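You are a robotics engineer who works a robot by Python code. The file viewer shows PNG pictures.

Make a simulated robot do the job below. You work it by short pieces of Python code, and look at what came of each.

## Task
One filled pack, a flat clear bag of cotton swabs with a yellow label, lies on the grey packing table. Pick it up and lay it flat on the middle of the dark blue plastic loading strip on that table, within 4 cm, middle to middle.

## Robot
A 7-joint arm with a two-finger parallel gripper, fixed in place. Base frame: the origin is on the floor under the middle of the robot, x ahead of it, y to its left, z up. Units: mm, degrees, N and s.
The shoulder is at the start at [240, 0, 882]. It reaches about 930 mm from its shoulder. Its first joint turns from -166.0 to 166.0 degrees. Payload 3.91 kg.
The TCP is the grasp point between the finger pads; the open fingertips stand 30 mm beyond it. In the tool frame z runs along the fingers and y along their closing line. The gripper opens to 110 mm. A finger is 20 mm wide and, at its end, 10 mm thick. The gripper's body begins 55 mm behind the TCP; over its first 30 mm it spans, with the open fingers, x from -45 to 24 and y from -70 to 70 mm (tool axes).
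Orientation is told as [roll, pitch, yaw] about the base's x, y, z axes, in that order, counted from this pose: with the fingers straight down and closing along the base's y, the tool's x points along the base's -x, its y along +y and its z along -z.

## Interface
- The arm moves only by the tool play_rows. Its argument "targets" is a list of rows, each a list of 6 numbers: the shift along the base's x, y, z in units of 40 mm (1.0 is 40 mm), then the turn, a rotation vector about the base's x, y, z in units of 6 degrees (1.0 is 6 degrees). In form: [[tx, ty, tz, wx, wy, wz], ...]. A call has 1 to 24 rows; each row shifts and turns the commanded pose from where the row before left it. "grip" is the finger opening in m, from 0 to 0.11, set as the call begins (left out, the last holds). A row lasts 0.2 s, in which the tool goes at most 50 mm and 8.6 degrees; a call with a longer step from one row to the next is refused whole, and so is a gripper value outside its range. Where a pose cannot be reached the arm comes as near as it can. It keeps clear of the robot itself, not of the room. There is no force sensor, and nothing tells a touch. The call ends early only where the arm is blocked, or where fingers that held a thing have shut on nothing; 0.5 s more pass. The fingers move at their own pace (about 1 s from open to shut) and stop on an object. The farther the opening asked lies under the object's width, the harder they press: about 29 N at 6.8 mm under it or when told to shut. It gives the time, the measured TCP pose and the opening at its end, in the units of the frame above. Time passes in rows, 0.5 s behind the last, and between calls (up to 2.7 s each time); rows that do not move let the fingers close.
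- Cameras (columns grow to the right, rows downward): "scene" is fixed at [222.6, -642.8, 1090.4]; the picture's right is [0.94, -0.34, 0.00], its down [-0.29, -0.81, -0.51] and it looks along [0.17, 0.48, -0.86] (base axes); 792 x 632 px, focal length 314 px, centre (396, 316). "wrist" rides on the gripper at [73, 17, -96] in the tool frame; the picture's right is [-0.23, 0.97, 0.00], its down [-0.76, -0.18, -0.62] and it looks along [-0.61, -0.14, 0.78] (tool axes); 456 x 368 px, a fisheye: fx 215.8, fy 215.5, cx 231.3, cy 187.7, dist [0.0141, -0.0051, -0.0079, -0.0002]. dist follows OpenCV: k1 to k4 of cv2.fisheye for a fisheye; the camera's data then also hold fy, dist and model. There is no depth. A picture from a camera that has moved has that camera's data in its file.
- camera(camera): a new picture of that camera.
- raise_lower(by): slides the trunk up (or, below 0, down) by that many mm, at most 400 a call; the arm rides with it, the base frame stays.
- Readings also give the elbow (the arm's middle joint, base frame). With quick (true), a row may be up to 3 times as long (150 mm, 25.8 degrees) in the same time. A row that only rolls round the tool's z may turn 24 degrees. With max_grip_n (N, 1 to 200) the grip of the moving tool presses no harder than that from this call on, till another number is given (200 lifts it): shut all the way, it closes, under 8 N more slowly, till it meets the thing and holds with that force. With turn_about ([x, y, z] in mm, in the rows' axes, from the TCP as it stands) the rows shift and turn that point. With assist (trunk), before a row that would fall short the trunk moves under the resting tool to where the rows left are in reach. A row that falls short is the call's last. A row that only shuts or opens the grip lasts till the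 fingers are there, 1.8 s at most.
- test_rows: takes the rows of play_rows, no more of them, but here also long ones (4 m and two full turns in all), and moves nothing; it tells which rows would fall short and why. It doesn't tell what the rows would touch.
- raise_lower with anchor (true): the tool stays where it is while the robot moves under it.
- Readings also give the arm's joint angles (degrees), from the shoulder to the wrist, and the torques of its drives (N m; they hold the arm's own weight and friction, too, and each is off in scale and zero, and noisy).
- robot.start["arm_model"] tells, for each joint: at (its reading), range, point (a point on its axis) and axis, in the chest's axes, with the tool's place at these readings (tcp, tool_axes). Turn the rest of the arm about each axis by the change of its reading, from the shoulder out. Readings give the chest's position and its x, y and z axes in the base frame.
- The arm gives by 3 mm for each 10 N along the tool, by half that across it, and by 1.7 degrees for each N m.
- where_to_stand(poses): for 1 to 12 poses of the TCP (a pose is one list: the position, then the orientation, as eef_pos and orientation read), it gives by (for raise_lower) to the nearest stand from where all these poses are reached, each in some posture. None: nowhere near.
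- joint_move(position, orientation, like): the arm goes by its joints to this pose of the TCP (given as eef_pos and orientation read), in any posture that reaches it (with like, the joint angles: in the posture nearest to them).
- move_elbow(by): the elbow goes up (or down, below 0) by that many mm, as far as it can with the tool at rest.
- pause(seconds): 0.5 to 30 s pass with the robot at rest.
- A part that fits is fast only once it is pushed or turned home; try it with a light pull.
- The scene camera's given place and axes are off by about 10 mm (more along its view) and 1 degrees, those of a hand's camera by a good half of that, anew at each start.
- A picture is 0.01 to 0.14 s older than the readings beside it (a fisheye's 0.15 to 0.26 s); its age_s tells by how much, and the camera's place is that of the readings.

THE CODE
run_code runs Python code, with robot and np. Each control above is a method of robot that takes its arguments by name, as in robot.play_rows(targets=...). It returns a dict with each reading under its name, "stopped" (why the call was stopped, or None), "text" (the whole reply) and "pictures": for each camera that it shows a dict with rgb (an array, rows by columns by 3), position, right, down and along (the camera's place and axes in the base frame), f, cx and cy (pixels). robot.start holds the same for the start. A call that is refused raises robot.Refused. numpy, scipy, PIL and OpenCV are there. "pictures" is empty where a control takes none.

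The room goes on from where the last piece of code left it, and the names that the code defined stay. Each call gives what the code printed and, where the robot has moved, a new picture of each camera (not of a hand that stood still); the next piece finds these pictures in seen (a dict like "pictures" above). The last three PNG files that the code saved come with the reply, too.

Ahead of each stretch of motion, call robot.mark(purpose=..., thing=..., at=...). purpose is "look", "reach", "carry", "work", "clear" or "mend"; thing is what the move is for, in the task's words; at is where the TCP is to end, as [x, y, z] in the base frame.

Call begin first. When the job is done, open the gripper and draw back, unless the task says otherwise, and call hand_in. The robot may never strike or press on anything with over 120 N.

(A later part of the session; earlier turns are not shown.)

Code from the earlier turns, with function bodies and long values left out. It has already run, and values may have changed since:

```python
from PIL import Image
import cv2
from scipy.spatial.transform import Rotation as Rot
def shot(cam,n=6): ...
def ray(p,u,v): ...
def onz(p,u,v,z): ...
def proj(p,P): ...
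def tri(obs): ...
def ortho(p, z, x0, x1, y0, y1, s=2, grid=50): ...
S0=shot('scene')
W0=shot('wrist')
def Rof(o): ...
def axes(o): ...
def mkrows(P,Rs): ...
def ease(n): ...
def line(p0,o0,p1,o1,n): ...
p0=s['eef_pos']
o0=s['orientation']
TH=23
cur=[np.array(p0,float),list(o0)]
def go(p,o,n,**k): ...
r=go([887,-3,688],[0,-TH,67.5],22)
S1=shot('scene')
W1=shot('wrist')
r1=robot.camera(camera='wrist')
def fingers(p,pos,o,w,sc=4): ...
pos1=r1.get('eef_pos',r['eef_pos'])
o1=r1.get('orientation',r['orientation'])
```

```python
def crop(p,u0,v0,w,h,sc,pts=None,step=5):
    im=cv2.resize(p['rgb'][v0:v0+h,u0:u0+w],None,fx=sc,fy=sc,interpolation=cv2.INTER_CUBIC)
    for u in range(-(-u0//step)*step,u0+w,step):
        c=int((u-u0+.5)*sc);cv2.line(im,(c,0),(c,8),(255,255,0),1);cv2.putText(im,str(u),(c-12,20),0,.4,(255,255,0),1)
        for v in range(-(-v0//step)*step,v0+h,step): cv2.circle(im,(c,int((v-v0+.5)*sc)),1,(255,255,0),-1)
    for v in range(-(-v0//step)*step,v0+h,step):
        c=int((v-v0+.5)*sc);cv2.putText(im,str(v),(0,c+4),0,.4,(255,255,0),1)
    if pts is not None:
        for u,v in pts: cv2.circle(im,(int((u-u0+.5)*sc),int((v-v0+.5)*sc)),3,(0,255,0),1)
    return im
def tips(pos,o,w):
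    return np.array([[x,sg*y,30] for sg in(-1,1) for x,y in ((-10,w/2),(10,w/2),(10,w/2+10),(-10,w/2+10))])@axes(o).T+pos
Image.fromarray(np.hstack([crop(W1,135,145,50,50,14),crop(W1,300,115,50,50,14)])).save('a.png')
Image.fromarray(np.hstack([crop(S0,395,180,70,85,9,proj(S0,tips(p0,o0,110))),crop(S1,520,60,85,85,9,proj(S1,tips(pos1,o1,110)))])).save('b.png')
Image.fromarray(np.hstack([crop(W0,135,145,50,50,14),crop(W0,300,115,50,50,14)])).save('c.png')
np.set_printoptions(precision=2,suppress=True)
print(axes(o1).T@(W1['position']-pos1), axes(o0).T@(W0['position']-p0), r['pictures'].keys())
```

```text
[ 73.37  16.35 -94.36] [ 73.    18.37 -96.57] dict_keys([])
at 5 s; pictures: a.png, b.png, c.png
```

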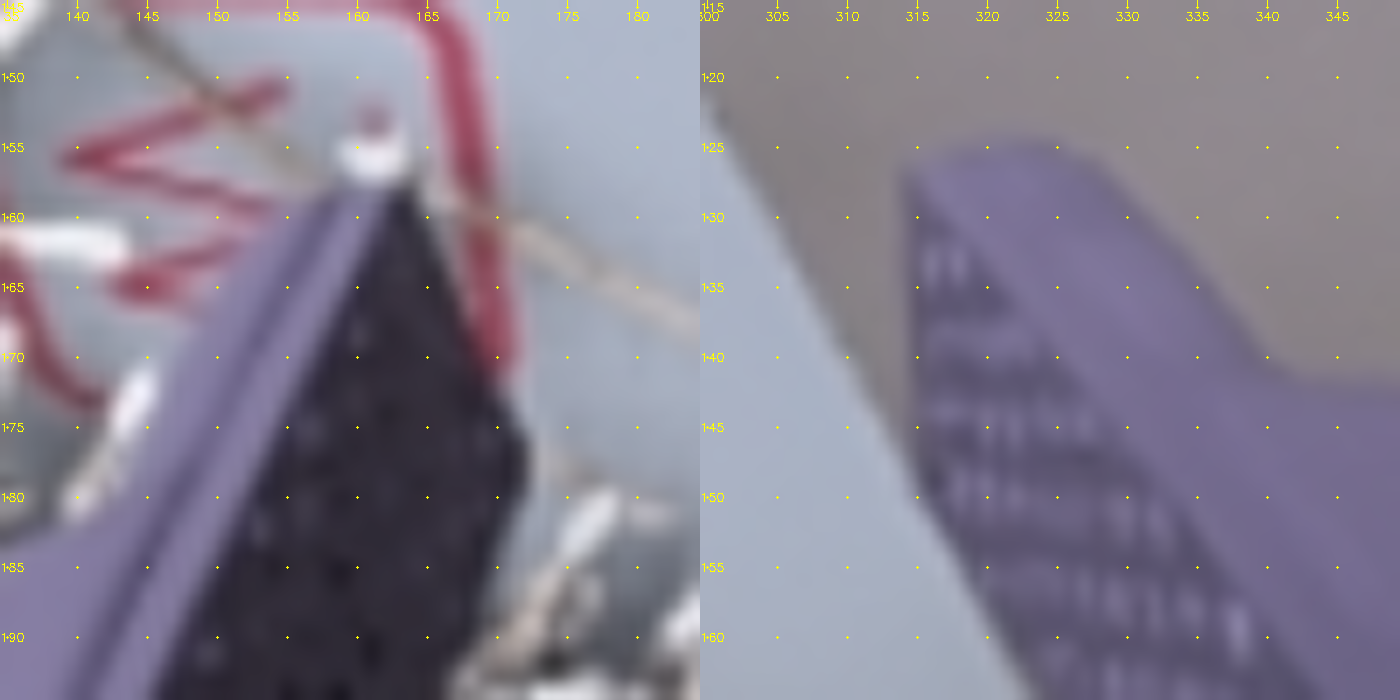

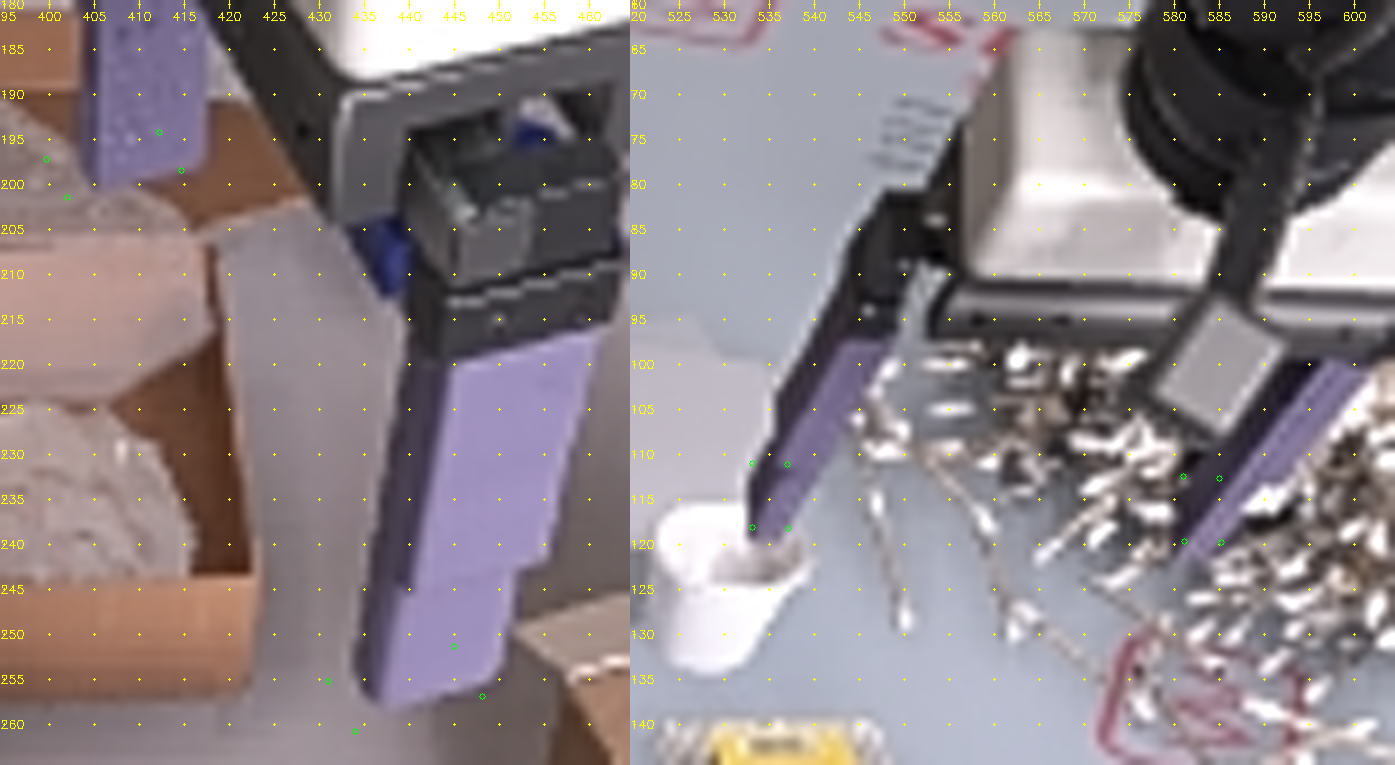

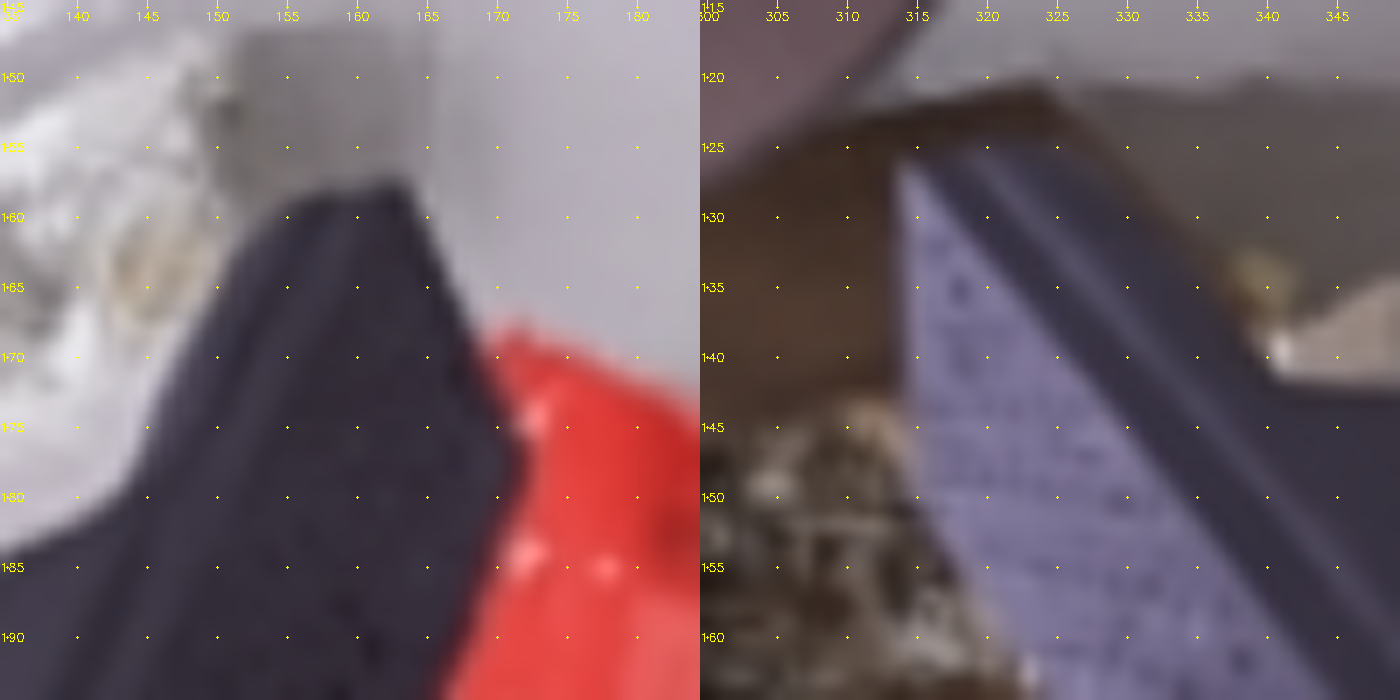

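```python
from scipy.optimize import least_squares
def corr(p,e):
    q=dict(p);M=np.c_[p['right'],p['down'],p['along']]
    q['position']=p['position']+M@e[:3];M2=M@Rot.from_rotvec(e[3:6],degrees=True).as_matrix()
    q['right'],q['down'],q['along']=M2.T;return q
def o2uv(p,c,r,z=530,x0=820,y1=220,s=2.5): return proj(p,[x0+c/s,y1-r/s,z])[0]
cams={'S':S0,'W0':W0,'W1':W1}
# (height above the table or None, observations)
F=[(0,{'W1':o2uv(W1,173,600),'S':o2uv(S0,961-750,581)}),
   (0,{'W1':o2uv(W1,242,613),'S':o2uv(S0,1029-750,595)}),
   (0,{'W1':o2uv(W1,317,628),'S':o2uv(S0,1101-750,612)}),
   (0,{'W1':o2uv(W1,551,398),'S':o2uv(S0,1326-750,383)}),
   (2.5,{'W1':o2uv(W1,532,524),'S':o2uv(S0,1311-750,509)}),
   (2.5,{'W1':o2uv(W1,490,165),'S':o2uv(S0,1273-750,159)}),
   (0,{'W1':np.array([550+998,100+747])/5-.4,'W0':np.array([336+555/6-.4,110+660/6-.4]),'S':np.array([380+459/4-.4,60+220/4-.4])}),
   ('floor',{'W0':np.array([408,154.]),'S':np.array([452,187.]),'W1':None})]
F[-1][1].pop('W1')
tipW=[([9.5,-55,30],(163.3,157)),([-9.5,-55,30],(172.7,177.5)),([9.5,55,30],(313.5,126)),([-9.5,55,30],(314.5,149.5))]
tipS=[(p0,o0,[9.5,55,30],(405.5,200.5)),(p0,o0,[-9.5,55,30],(417.5,198)),(p0,o0,[9.5,-55,30],(434,255)),(pos1,o1,[9.5,55,30],(534.5,120)),(pos1,o1,[9.5,-55,30],(579.5,121.5))]
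def fit(verbose=True):
    wn=[k for k in cams if k!='S']
    def unpack(x):
        C={'S':corr(cams['S'],x[:6])}
        for i,k in enumerate(wn): C[k]=corr(corr(cams[k],x[6:12]),x[14+6*i:20+6*i])
        return C,x[14+6*len(wn):].reshape(-1,2)
    Wt=dict(W0);A=axes([0,0,0]);Wt['position']=np.array([73,17,-96.])
    for k in('right','down','along'):Wt[k]=A.T@W0[k]
    def res(x):
        C,Q=unpack(x);out=[x[:3]/[8,8,14],x[3:6]/.8,x[6:9]/[4.5,4.5,8],x[9:12]/.45,[(x[13]-14)/8]]
        for i in range(len(wn)): out+=[x[14+6*i:17+6*i]/.8,x[17+6*i:20+6*i]/.12]
        for (h,ob),q in zip(F,Q):
            z=0 if h=='floor' else x[12]+(x[13] if h=='top' else h)
            for k,uv in ob.items(): out.append((proj(C[k],[*q,z])[0]-uv)/(1.5 if h=='floor' else .7 if 'S' in ob else .4))
        c=corr(Wt,x[6:12])
        for P,uv in tipW: out.append((proj(c,P)[0]-uv)/.8)
        for p,o,P,uv in tipS: out.append((proj(C['S'],axes(o)@P+p)[0]-uv)/1.3)
        return np.concatenate(out)
    x0=np.zeros(14+6*len(wn));x0[12]=539;x0[13]=14
    Q=[onz(cams[list(ob)[0]],*ob[list(ob)[0]],0 if h=='floor' else 539)[:2] for h,ob in F]
    so=least_squares(res,np.r_[x0,np.ravel(Q)]);x=so.x
    sd=np.sqrt(np.diag(np.linalg.inv(so.jac.T@so.jac)))
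    print('scene',x[:6],'wrist',x[6:12],'table',x[12],sd[12],'thick',x[13],sd[13],'rms',np.sqrt(np.mean(so.fun**2)),'max',abs(so.fun).max())
    return unpack(x)[0],x
C,x=fit()
zt=x[12]
Image.fromarray(np.hstack([ortho(C['W1'],zt+14,840,980,-30,140,5,20),ortho(C['S'],zt+14,840,980,-30,140,5,20)])).save('b.png')
```

```text
scene [-7.85  3.21 -5.49  0.1   0.46 -0.04] wrist [-4.48  5.35 -6.01 -0.07 -0.31  0.14] table 547.4040139972531 2.6335683529051552 thick 14.0 8.0 rms 0.3588294918132216 max 1.2503406063364344
at 5 s; pictures: b.png
```

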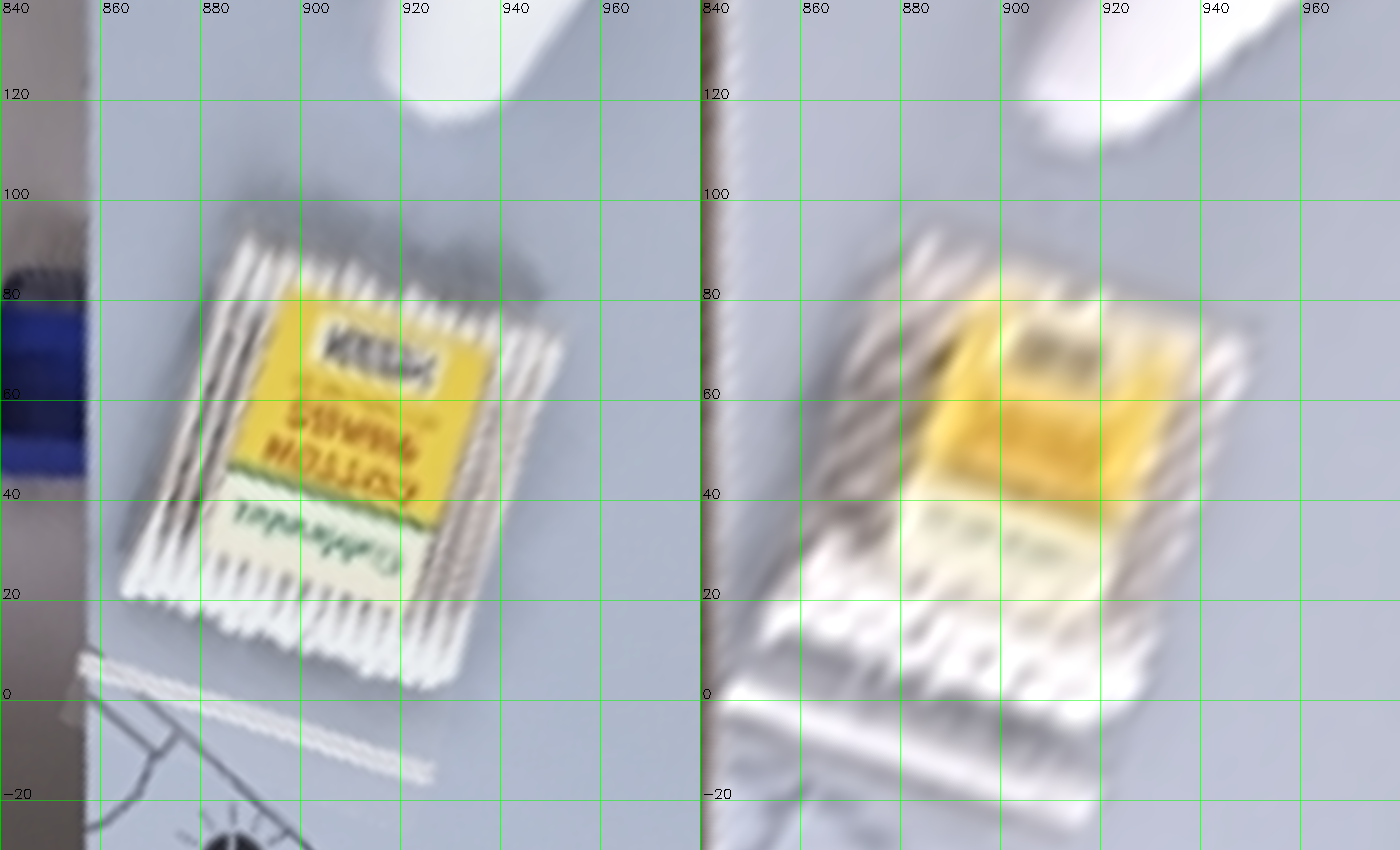

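```python
def tcp_from(p,o): return p['position']-axes(o)@np.array([73,17,-96.])
est=(np.array(pos1)+tcp_from(W1,o1))/2
print(est)
cur[0]=(est*2+cur[0])/3;cur[1]=[0,-TH,67.3]
robot.mark(purpose='reach',thing='filled pack of cotton swabs',at=[908,42,581])
r=go([903,27,618],[0,-TH,73],6,grip=0.1)
pos2,o2=np.array(r['eef_pos']),r['orientation'];w2=r['grip_width']
S2=shot('scene');W2=shot('wrist')
print(tcp_from(W2,o2))
W2c=corr(W2,x[6:12])
Image.fromarray(fingers(W2c,tcp_from(W2,o2),o2,w2,3)).save('a.png')
Image.fromarray(np.hstack([ortho(C['W1'],zt,830,1130,-80,220,2.5),ortho(W2c,zt,830,1130,-80,220,2.5)])).save('b.png')
Image.fromarray(np.hstack([ortho(C['W1'],zt+12,840,980,-30,140,5,20),ortho(W2c,zt+12,840,980,-30,140,5,20)])).save('c.png')
```

```text
[889.06  -0.89 689.87]
time_s: 6.3
eef_pos: [902.1, 26.5, 616.9]
orientation: [0.0, -23.2, 73.0]
grip_width: 99.9
joint angles: [-27.4, 89.6, 101.9, 65.2, -72.9, -87.7, -112.9]
joint torques: [-0.13, 28.42, -8.73, -1.23, 0.67, -0.03, 0.12]
elbow: [575.9, 137.1, 872.0]
joints allow a turn about the tool's z of: [280.0, -60.0]
trunk travel left (down, up): [-397.0, 285.0]
chest position: [139.3, 1.0, 880.6]
chest axes: [[1.0, 0.0, 0.0], [0.0, 1.0, 0.0], [0.0, 0.0, 1.0]]
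[902.23  25.36 616.12]
at 7 s; pictures: scene, wrist, a.png, b.png, c.png
```

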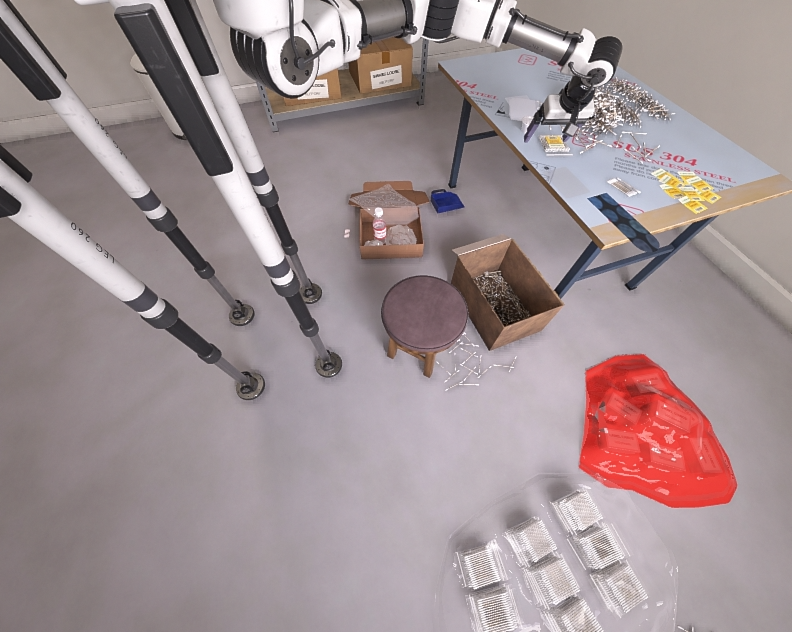

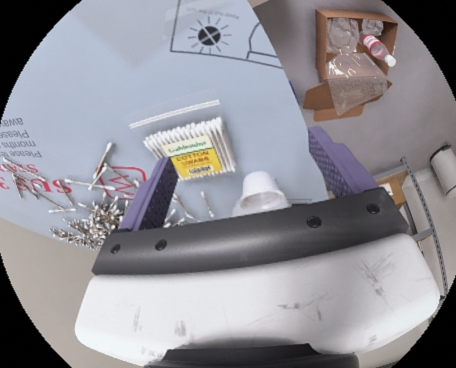

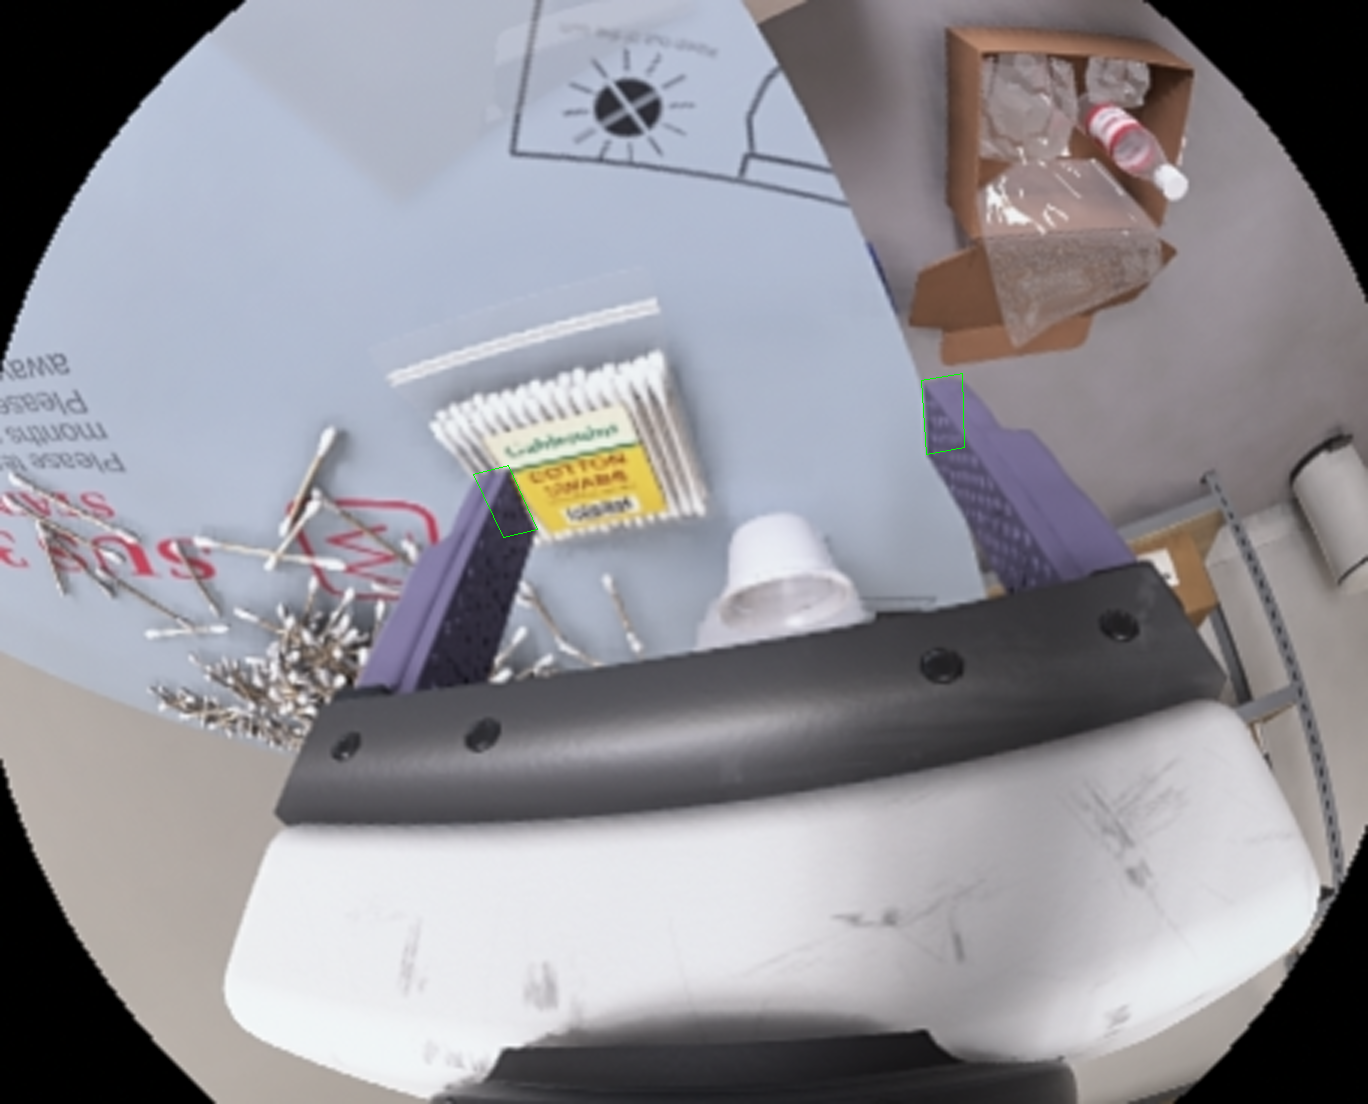

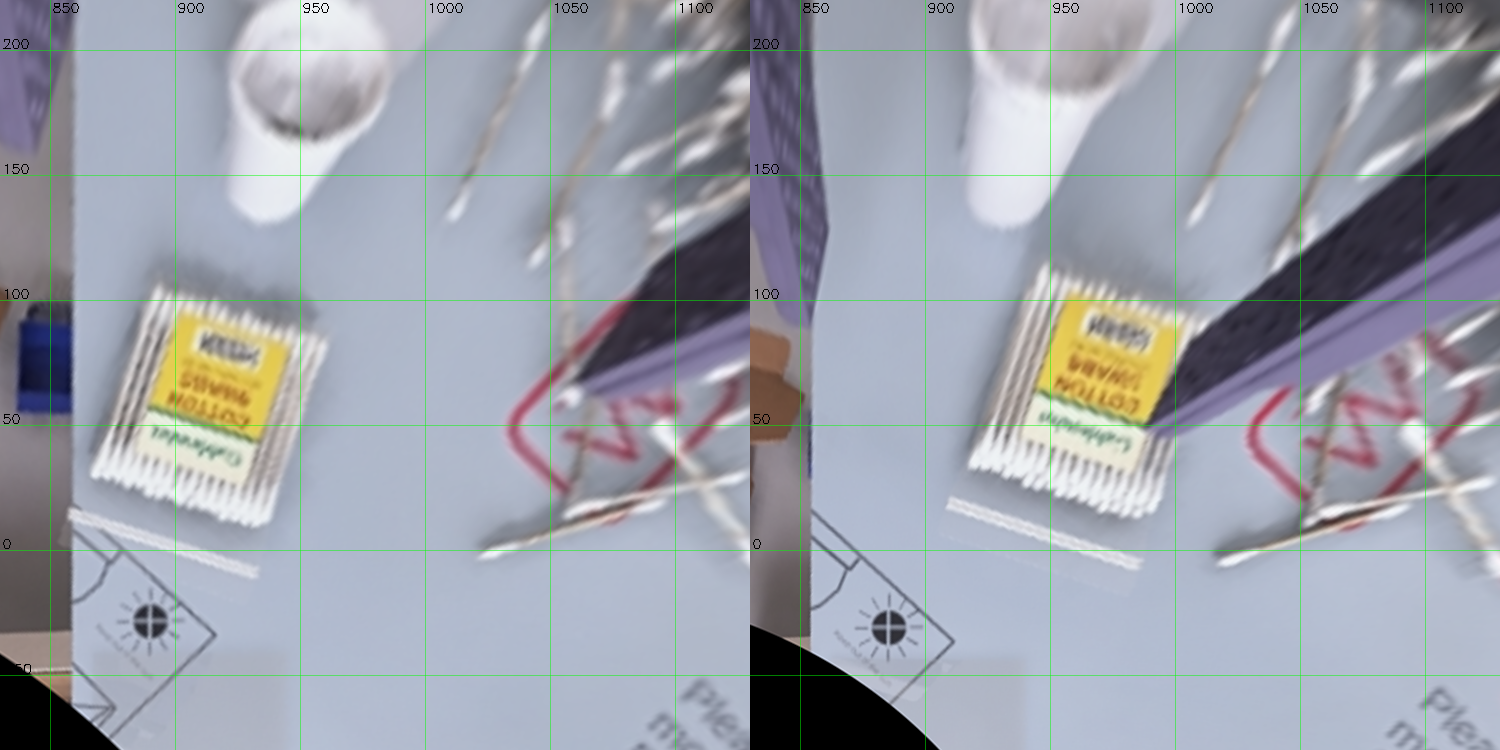

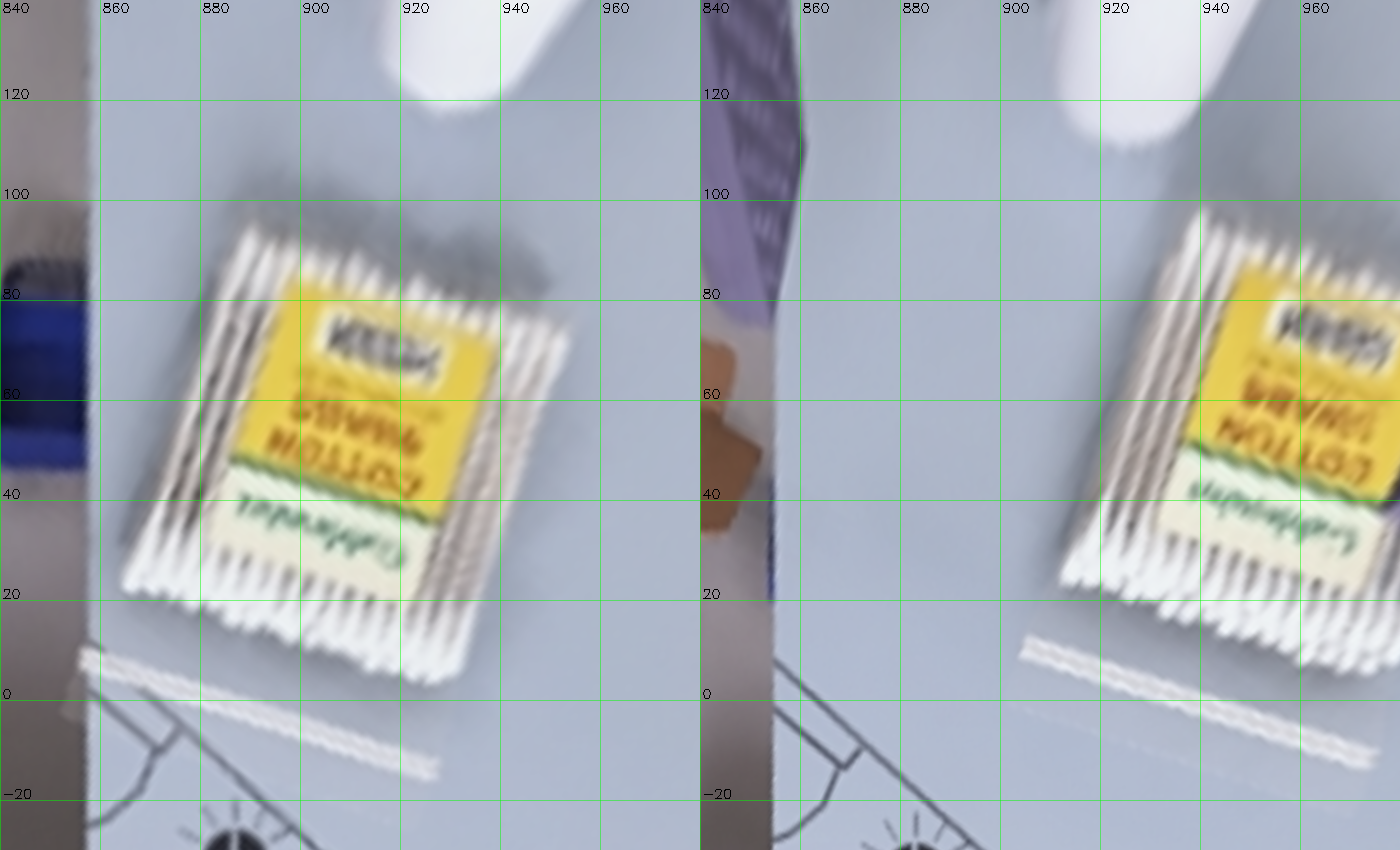

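```python
W2b=shot('wrist');S2b=shot('scene')
print(W2['position'],W2b['position'],'diff',np.abs(W2b['rgb'].astype(int)-W2['rgb'])[90:190,120:250].mean(),np.abs(W2b['rgb'].astype(int)-W2['rgb'])[90:190,120:250].max())
cams['W2']=W2b
def match(pa,pb,X,z,half=14,srch=10,s=4):
    a=cv2.cvtColor(ortho(pa,z,X[0]-half,X[0]+half,X[1]-half,X[1]+half,s,0),cv2.COLOR_RGB2GRAY)
    h=half+srch;b=cv2.cvtColor(ortho(pb,z,X[0]-h,X[0]+h,X[1]-h,X[1]+h,s,0),cv2.COLOR_RGB2GRAY)
    m=cv2.matchTemplate(b,a,cv2.TM_CCOEFF_NORMED);_,v,_,l=cv2.minMaxLoc(m)
    return np.array([l[0]/s-srch,srch-l[1]/s]),v
W2c=corr(W2b,x[6:12]);F=F[:8]
for X,h in (((890,-28),0),((915,-34),0),((1028,0),2.5),((1036,46),0),((1013,138),2.5),((1078,16),2.5),((1097,47),2.5),((1065,-85),0),((1095,-60),0),((1082,38),0)):
    d,v=match(C['W1'],W2c,X,zt+h);print(X,d,round(v,2))
    if v>.75:F.append((h,{'W1':proj(C['W1'],[*X,zt+h])[0],'W2':proj(W2c,[*(X+d),zt+h])[0]}))
C,x=fit();zt=x[12];print(x[14:32].reshape(3,6))
Image.fromarray(np.hstack([ortho(C['W2'],zt+12,890,1030,-30,140,5,20),ortho(corr(S2b,x[:6]),zt+12,890,1030,-30,140,5,20)])).save('c.png')
Image.fromarray(crop(S2b,505,85,100,90,11,proj(C['S'],tips(pos2,o2,w2)))).save('b.png')
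Image.fromarray(np.hstack([ortho(corr(S0,x[:6]),zt,820,1220,-430,260,1.6),ortho(corr(S2b,x[:6]),zt,820,1220,-430,260,1.6)])).save('a.png')
```

```text
[855.3 -70.  675.6] [855.3 -70.  675.6] diff 3.6868461538461537 6
(890, -28) [-4.75 -2.5 ] 0.98
(915, -34) [-4.75 -2.5 ] 0.96
(1028, 0) [-5.5 -3. ] 0.97
(1036, 46) [-4.25 -2.75] 0.96
(1013, 138) [-4.  -1.5] 0.89
(1078, 16) [-4.25 -2.5 ] 0.95
(1097, 47) [-2.25 -1.25] 0.87
(1065, -85) [-4.75 -3.  ] 0.94
(1095, -60) [-4.5 -3. ] 0.98
(1082, 38) [-3.25 -2.5 ] 0.89
scene [-7.33  2.63 -4.5   0.09  0.41 -0.02] wrist [-5.04  6.52 -5.92  0.36 -0.18  0.35] table 549.5609954467292 1.8935475160348998 thick 13.999999999999952 8.0 rms 0.49704672655768234 max 1.757791075128307
[[-0.09  0.05  0.12 -0.01 -0.05  0.02]
 [ 0.71 -0.89 -1.41  0.06  0.01  0.07]
 [-0.9   1.01  1.27 -0.02  0.02 -0.04]]
at 7 s; pictures: c.png, b.png, a.png
```

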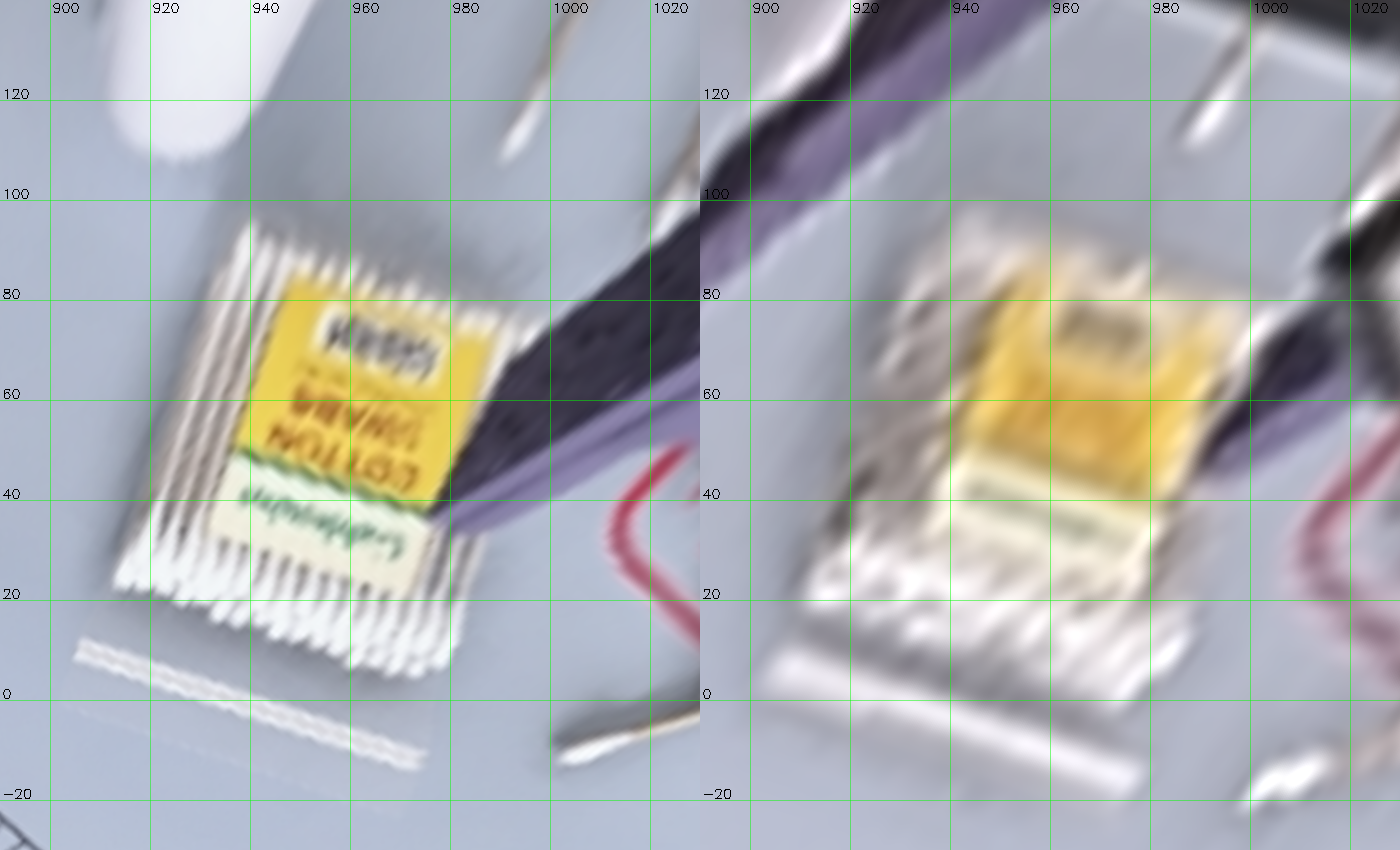

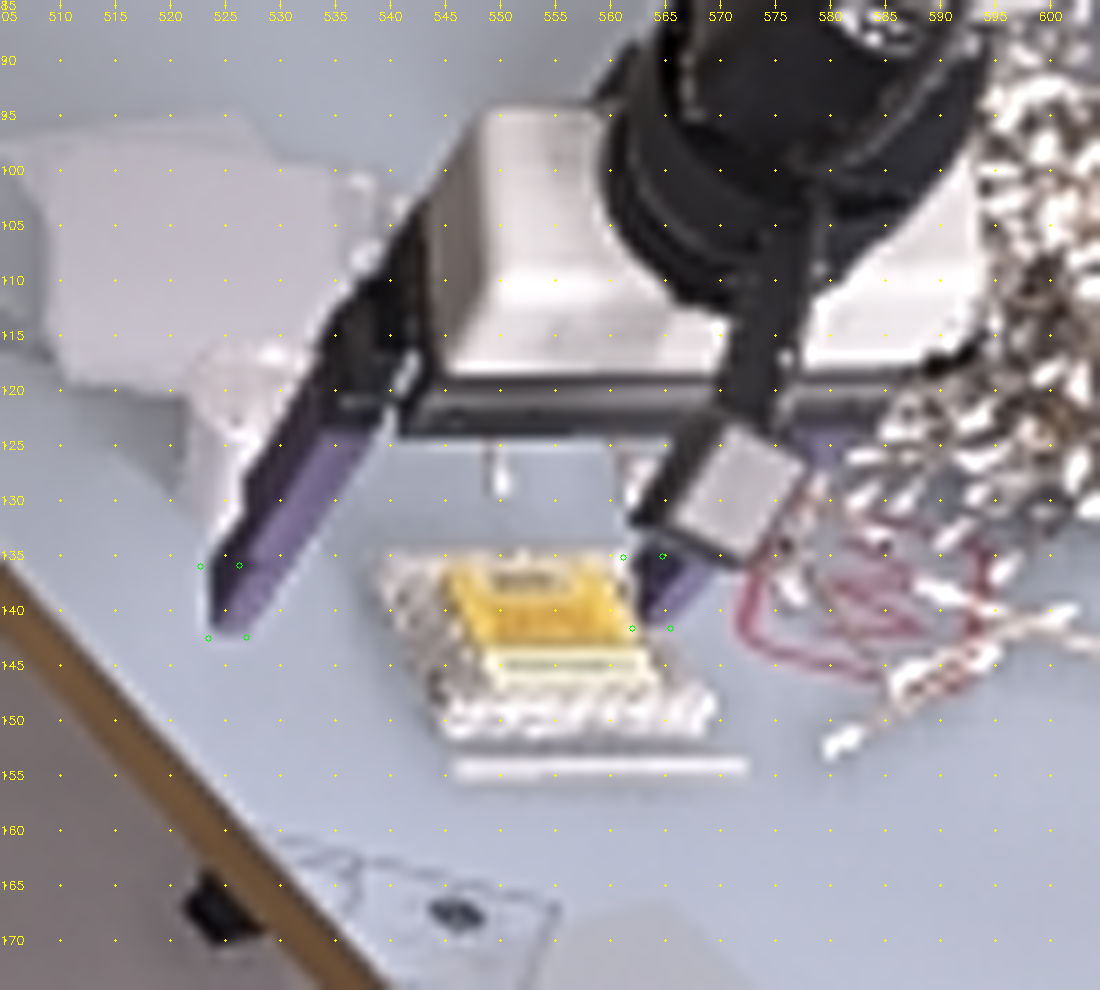

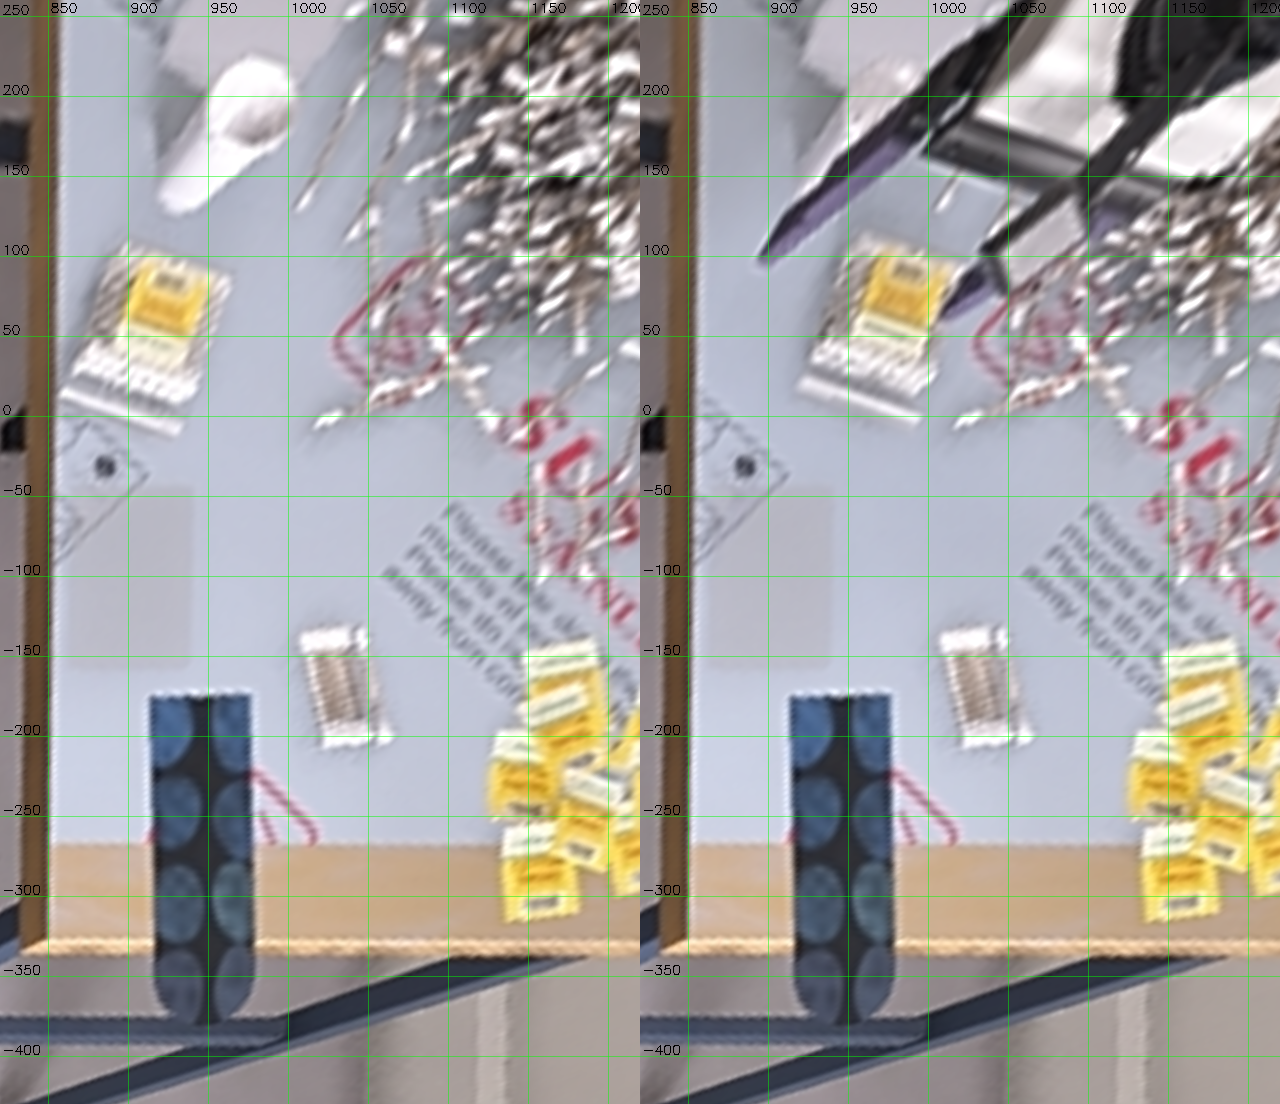

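```python
cur[0]=np.array([903.3,26.4,616.8])
P=[np.array(q,float) for q in (cur[0],[951,33,613],[954,42,583.5],[945,25,635],[930,-277,625],[941,-277,585])]
O=[[0,-TH,73]]*4+[[0,-TH,0]]*2
t=robot.test_rows(targets=mkrows(P,[Rof(o) for o in O]))['text'];print(t)
assert 'every row' in t
robot.mark(purpose='reach',thing='filled pack of cotton swabs',at=[954,42,583.5])
r=go([951,33,613],[0,-TH,73],5)
pos3,o3=np.array(r['eef_pos']),r['orientation'];w3=r['grip_width']
S3=shot('scene');W3=shot('wrist');print(tcp_from(W3,o3))
W3c=corr(W3,x[6:12]);cams['W3']=W3
for h,ob in F[8:]:
    X=onz(C['W1'],*ob['W1'],zt+h)[:2]
    d,v=match(C['W1'],W3c,X,zt+h);print(X,d,round(v,2))
    if v>.85: ob['W3']=proj(W3c,[*(X+d),zt+h])[0]
C,x=fit();zt=x[12];print(x[14:38].reshape(4,6));print(C['W3']['position']-corr(W3,x[6:12])['position']+tcp_from(W3,o3))
Image.fromarray(np.hstack([ortho(C['W2'],zt+14,890,1030,-30,140,5,20),ortho(C['W3'],zt+14,890,1030,-30,140,5,20)])).save('c.png')
Image.fromarray(fingers(C['W3'],np.array([954,42,583.5]),o3,w3,3)).save('a.png')
```

```text
every row is in reach
time_s: 7.9
eef_pos: [947.5, 34.3, 613.9]
orientation: [0.1, -23.1, 73.0]
grip_width: 99.9
joint angles: [-19.0, 87.3, 100.4, 45.7, -72.5, -85.2, -102.4]
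joint torques: [-0.97, 32.36, -6.76, -0.79, 0.65, 0.03, 0.01]
elbow: [591.6, 84.5, 857.3]
joints allow a turn about the tool's z of: [270.0, -70.0]
trunk travel left (down, up): [-397.0, 285.0]
chest position: [139.3, 1.0, 880.6]
chest axes: [[1.0, 0.0, 0.0], [0.0, 1.0, 0.0], [0.0, 0.0, 1.0]]
[949.34  34.62 612.31]
[886.74 -30.2 ] [0.5 1. ] 0.27
[911.41 -36.19] [  2. -10.] 0.36
[1022.05   -3.06] [0.25 1.  ] 0.96
[1029.67   42.03] [-0.25  1.75] 0.76
[1006.92  132.19] [0.   0.25] 0.85
[1070.58   12.42] [0.75 1.25] 0.96
[1088.83   42.63] [1.25 1.25] 0.93
[1058.45  -86.61] [0.5 1. ] 0.9
[1087.47  -62.08] [0.5 1. ] 0.93
[1074.38   33.94] [1.   1.25] 0.95
scene [-7.13  2.84 -5.29  0.08  0.38 -0.04] wrist [-5.1   6.47 -5.93  0.34 -0.15  0.31] table 549.0662218475485 1.6350008492520778 thick 14.0 8.0 rms 0.4790331727170206 max 1.9926981309998872
[[-0.09  0.04  0.12 -0.   -0.05  0.02]
 [ 0.78 -0.72 -1.27  0.04  0.02  0.06]
 [-0.92  1.15  1.59 -0.03  0.03 -0.04]
 [-0.06 -0.31 -0.47  0.02 -0.02 -0.  ]]
[949.12  34.11 612.26]
at 8 s; pictures: scene, wrist, c.png, a.png
```

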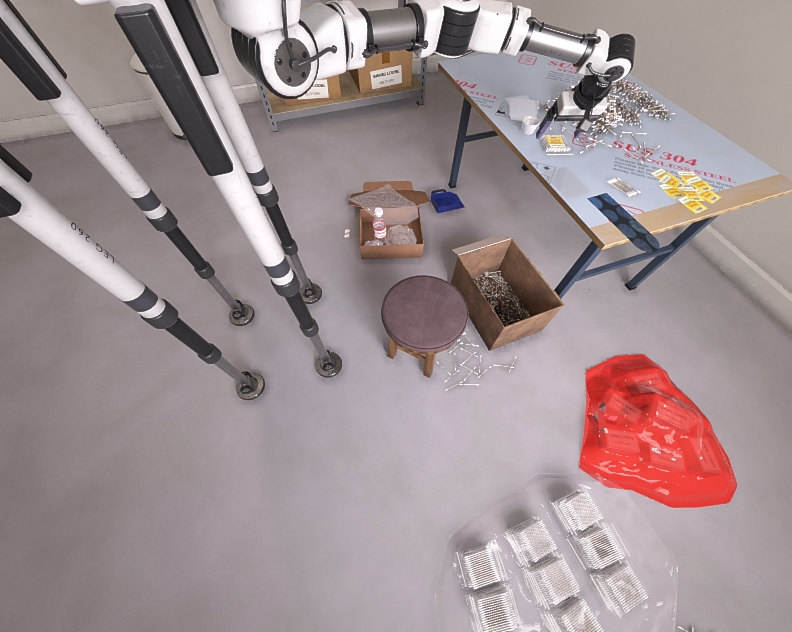

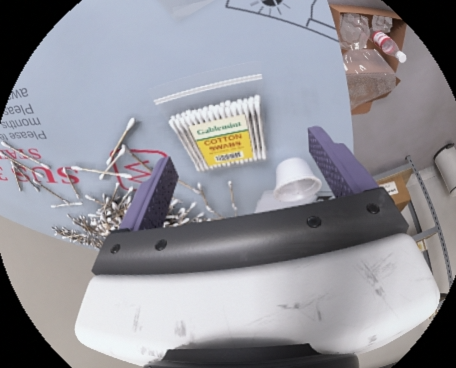

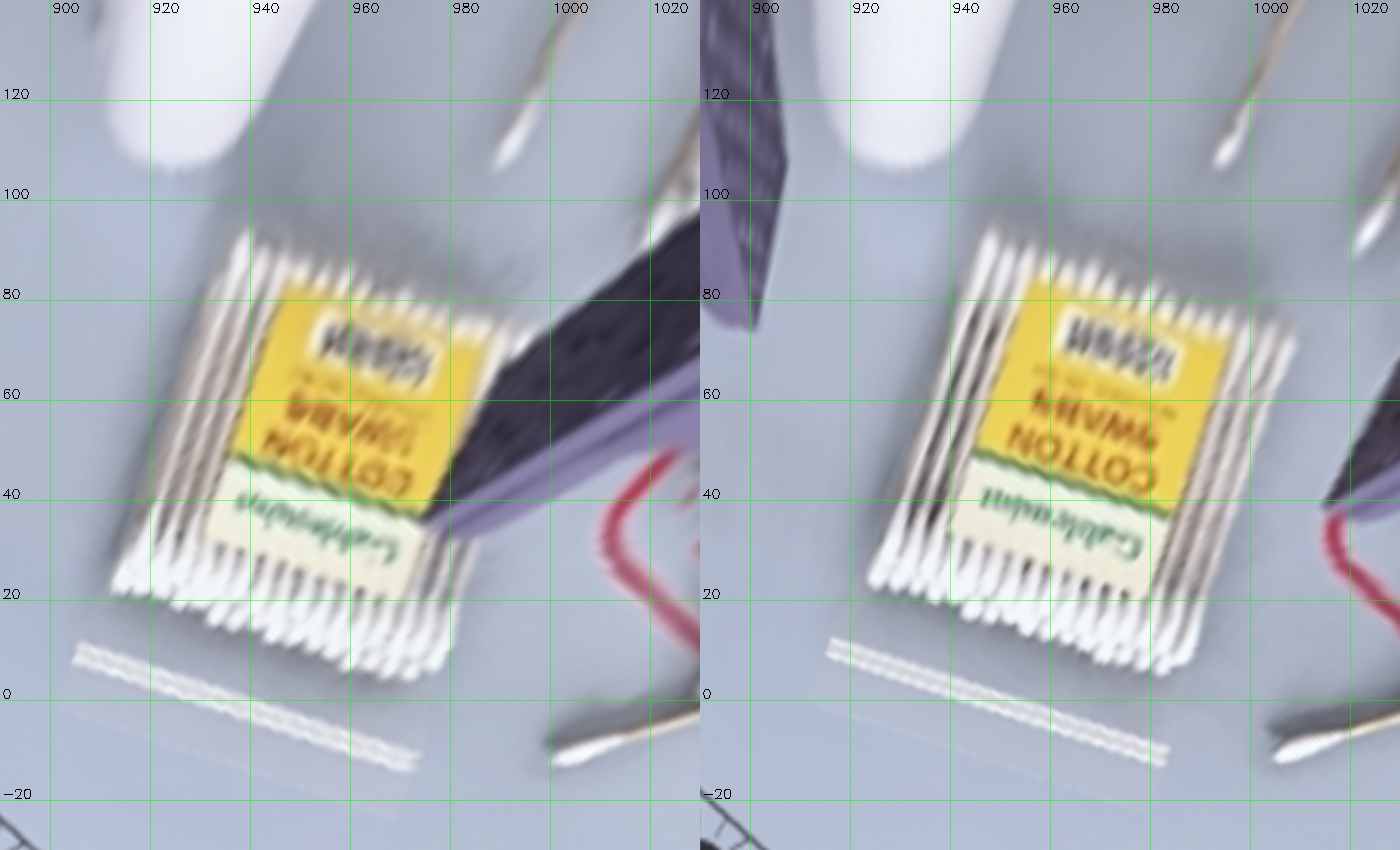

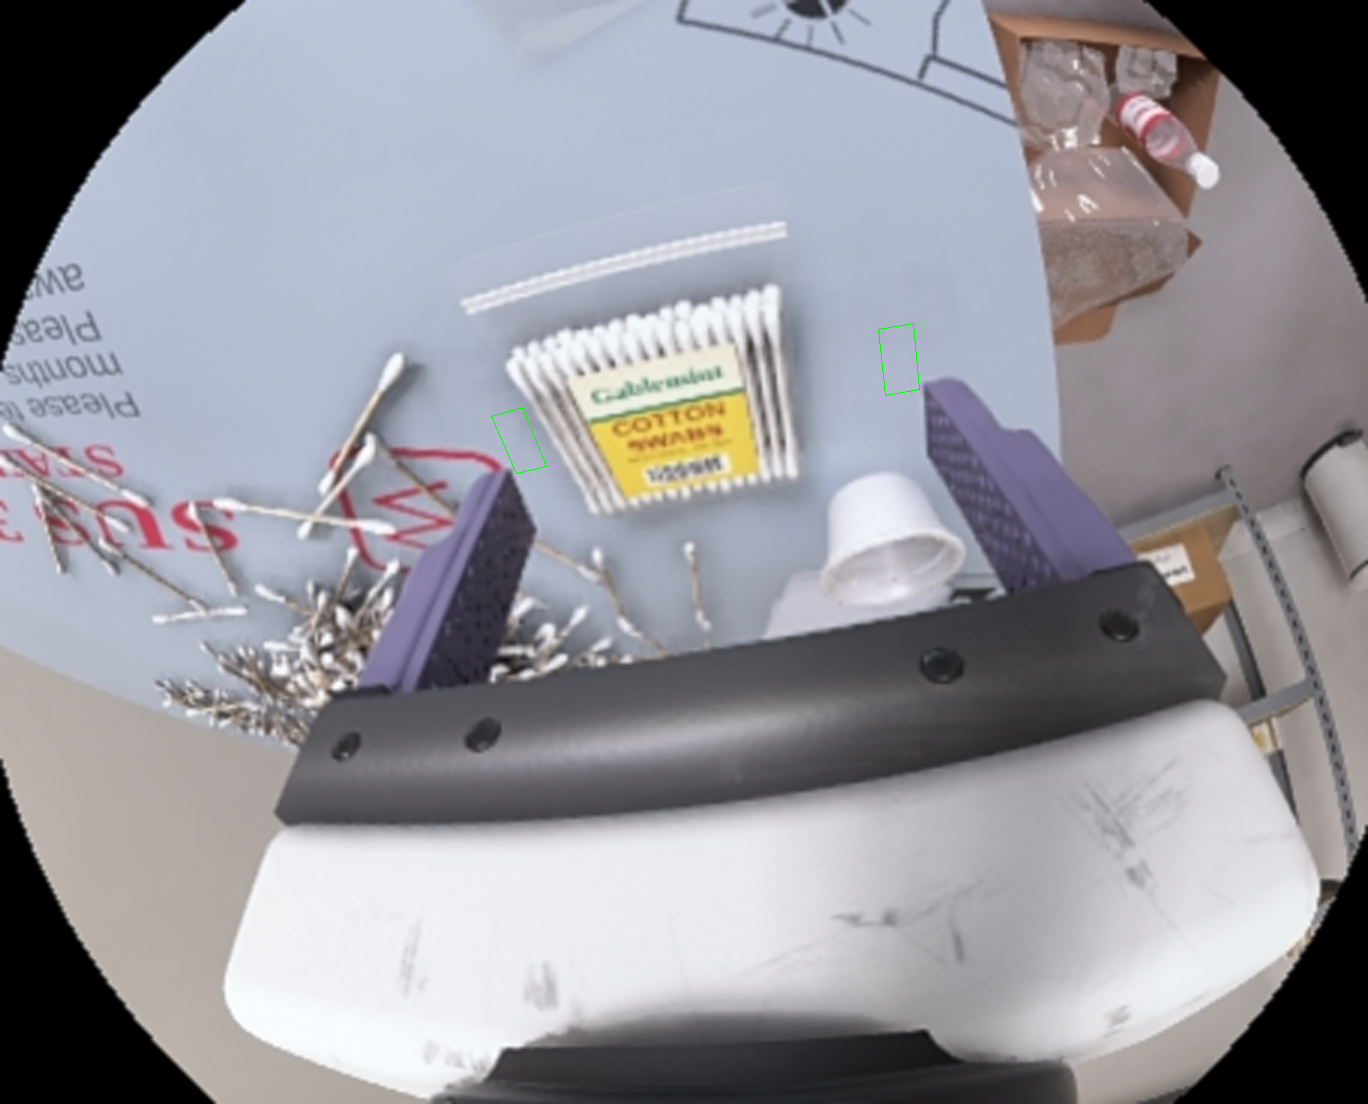

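```python
W3b=shot('wrist');S3b=shot('scene')
cw=lambda p:corr(p,x[6:12]);cs=lambda p:corr(p,x[:6])
print('W3->now',match(cw(W3),cw(W3b),(967,53),zt+14,22))
print('S2->S2b',match(cs(S2),cs(S2b),(955,50),zt+14,18,15))
print('S2b->S3',match(cs(S2b),cs(S3),(955,50),zt+14,18,15))
print('S3->now',match(cs(S3),cs(S3b),(960,50),zt+14,18,15))
for h in (10,14,18,22,26,30): print(h,'W2->W3',match(C['W2'],C['W3'],(953,53-(h-14)),zt+h,14,15),'W3->S3',match(C['W3'],cs(S3),(960,53-(h-14)),zt+h,22,15))
Image.fromarray(np.vstack([np.hstack([crop(S0,515,115,80,55,9),crop(S2b,515,115,80,55,9)]),np.hstack([crop(S3,515,115,80,55,9),crop(S3b,515,115,80,55,9)])])).save('b.png')
Image.fromarray(np.hstack([ortho(C['W2'],zt,830,1130,-80,220,2.5),ortho(C['W3'],zt,830,1130,-80,220,2.5)])).save('a.png')
```

```text
W3->now (array([0., 0.]), 0.999754011631012)
S2->S2b (array([0., 0.]), 0.9997566342353821)
S2b->S3 (array([ 2. , -0.5]), 0.9147928357124329)
S3->now (array([0., 0.]), 0.9996383786201477)
10 W2->W3 (array([8.  , 0.75]), 0.9131892919540405) W3->S3 (array([1.5, 1. ]), 0.6806468963623047)
14 W2->W3 (array([9.  , 0.75]), 0.9155733585357666) W3->S3 (array([-2.5, -0.5]), 0.6588702201843262)
18 W2->W3 (array([10.,  1.]), 0.9005676507949829) W3->S3 (array([-6.25, -1.75]), 0.6086363792419434)
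22 W2->W3 (array([11.25,  1.  ]), 0.8898159265518188) W3->S3 (array([-10.25,  -3.  ]), 0.5545415878295898)
26 W2->W3 (array([12.5,  1. ]), 0.8225973844528198) W3->S3 (array([-14.25,  -4.75]), 0.48495247960090637)
30 W2->W3 (array([13.5 ,  1.25]), 0.5987751483917236) W3->S3 (array([-15.  ,  -7.75]), 0.36750251054763794)
at 8 s; pictures: b.png, a.png
```

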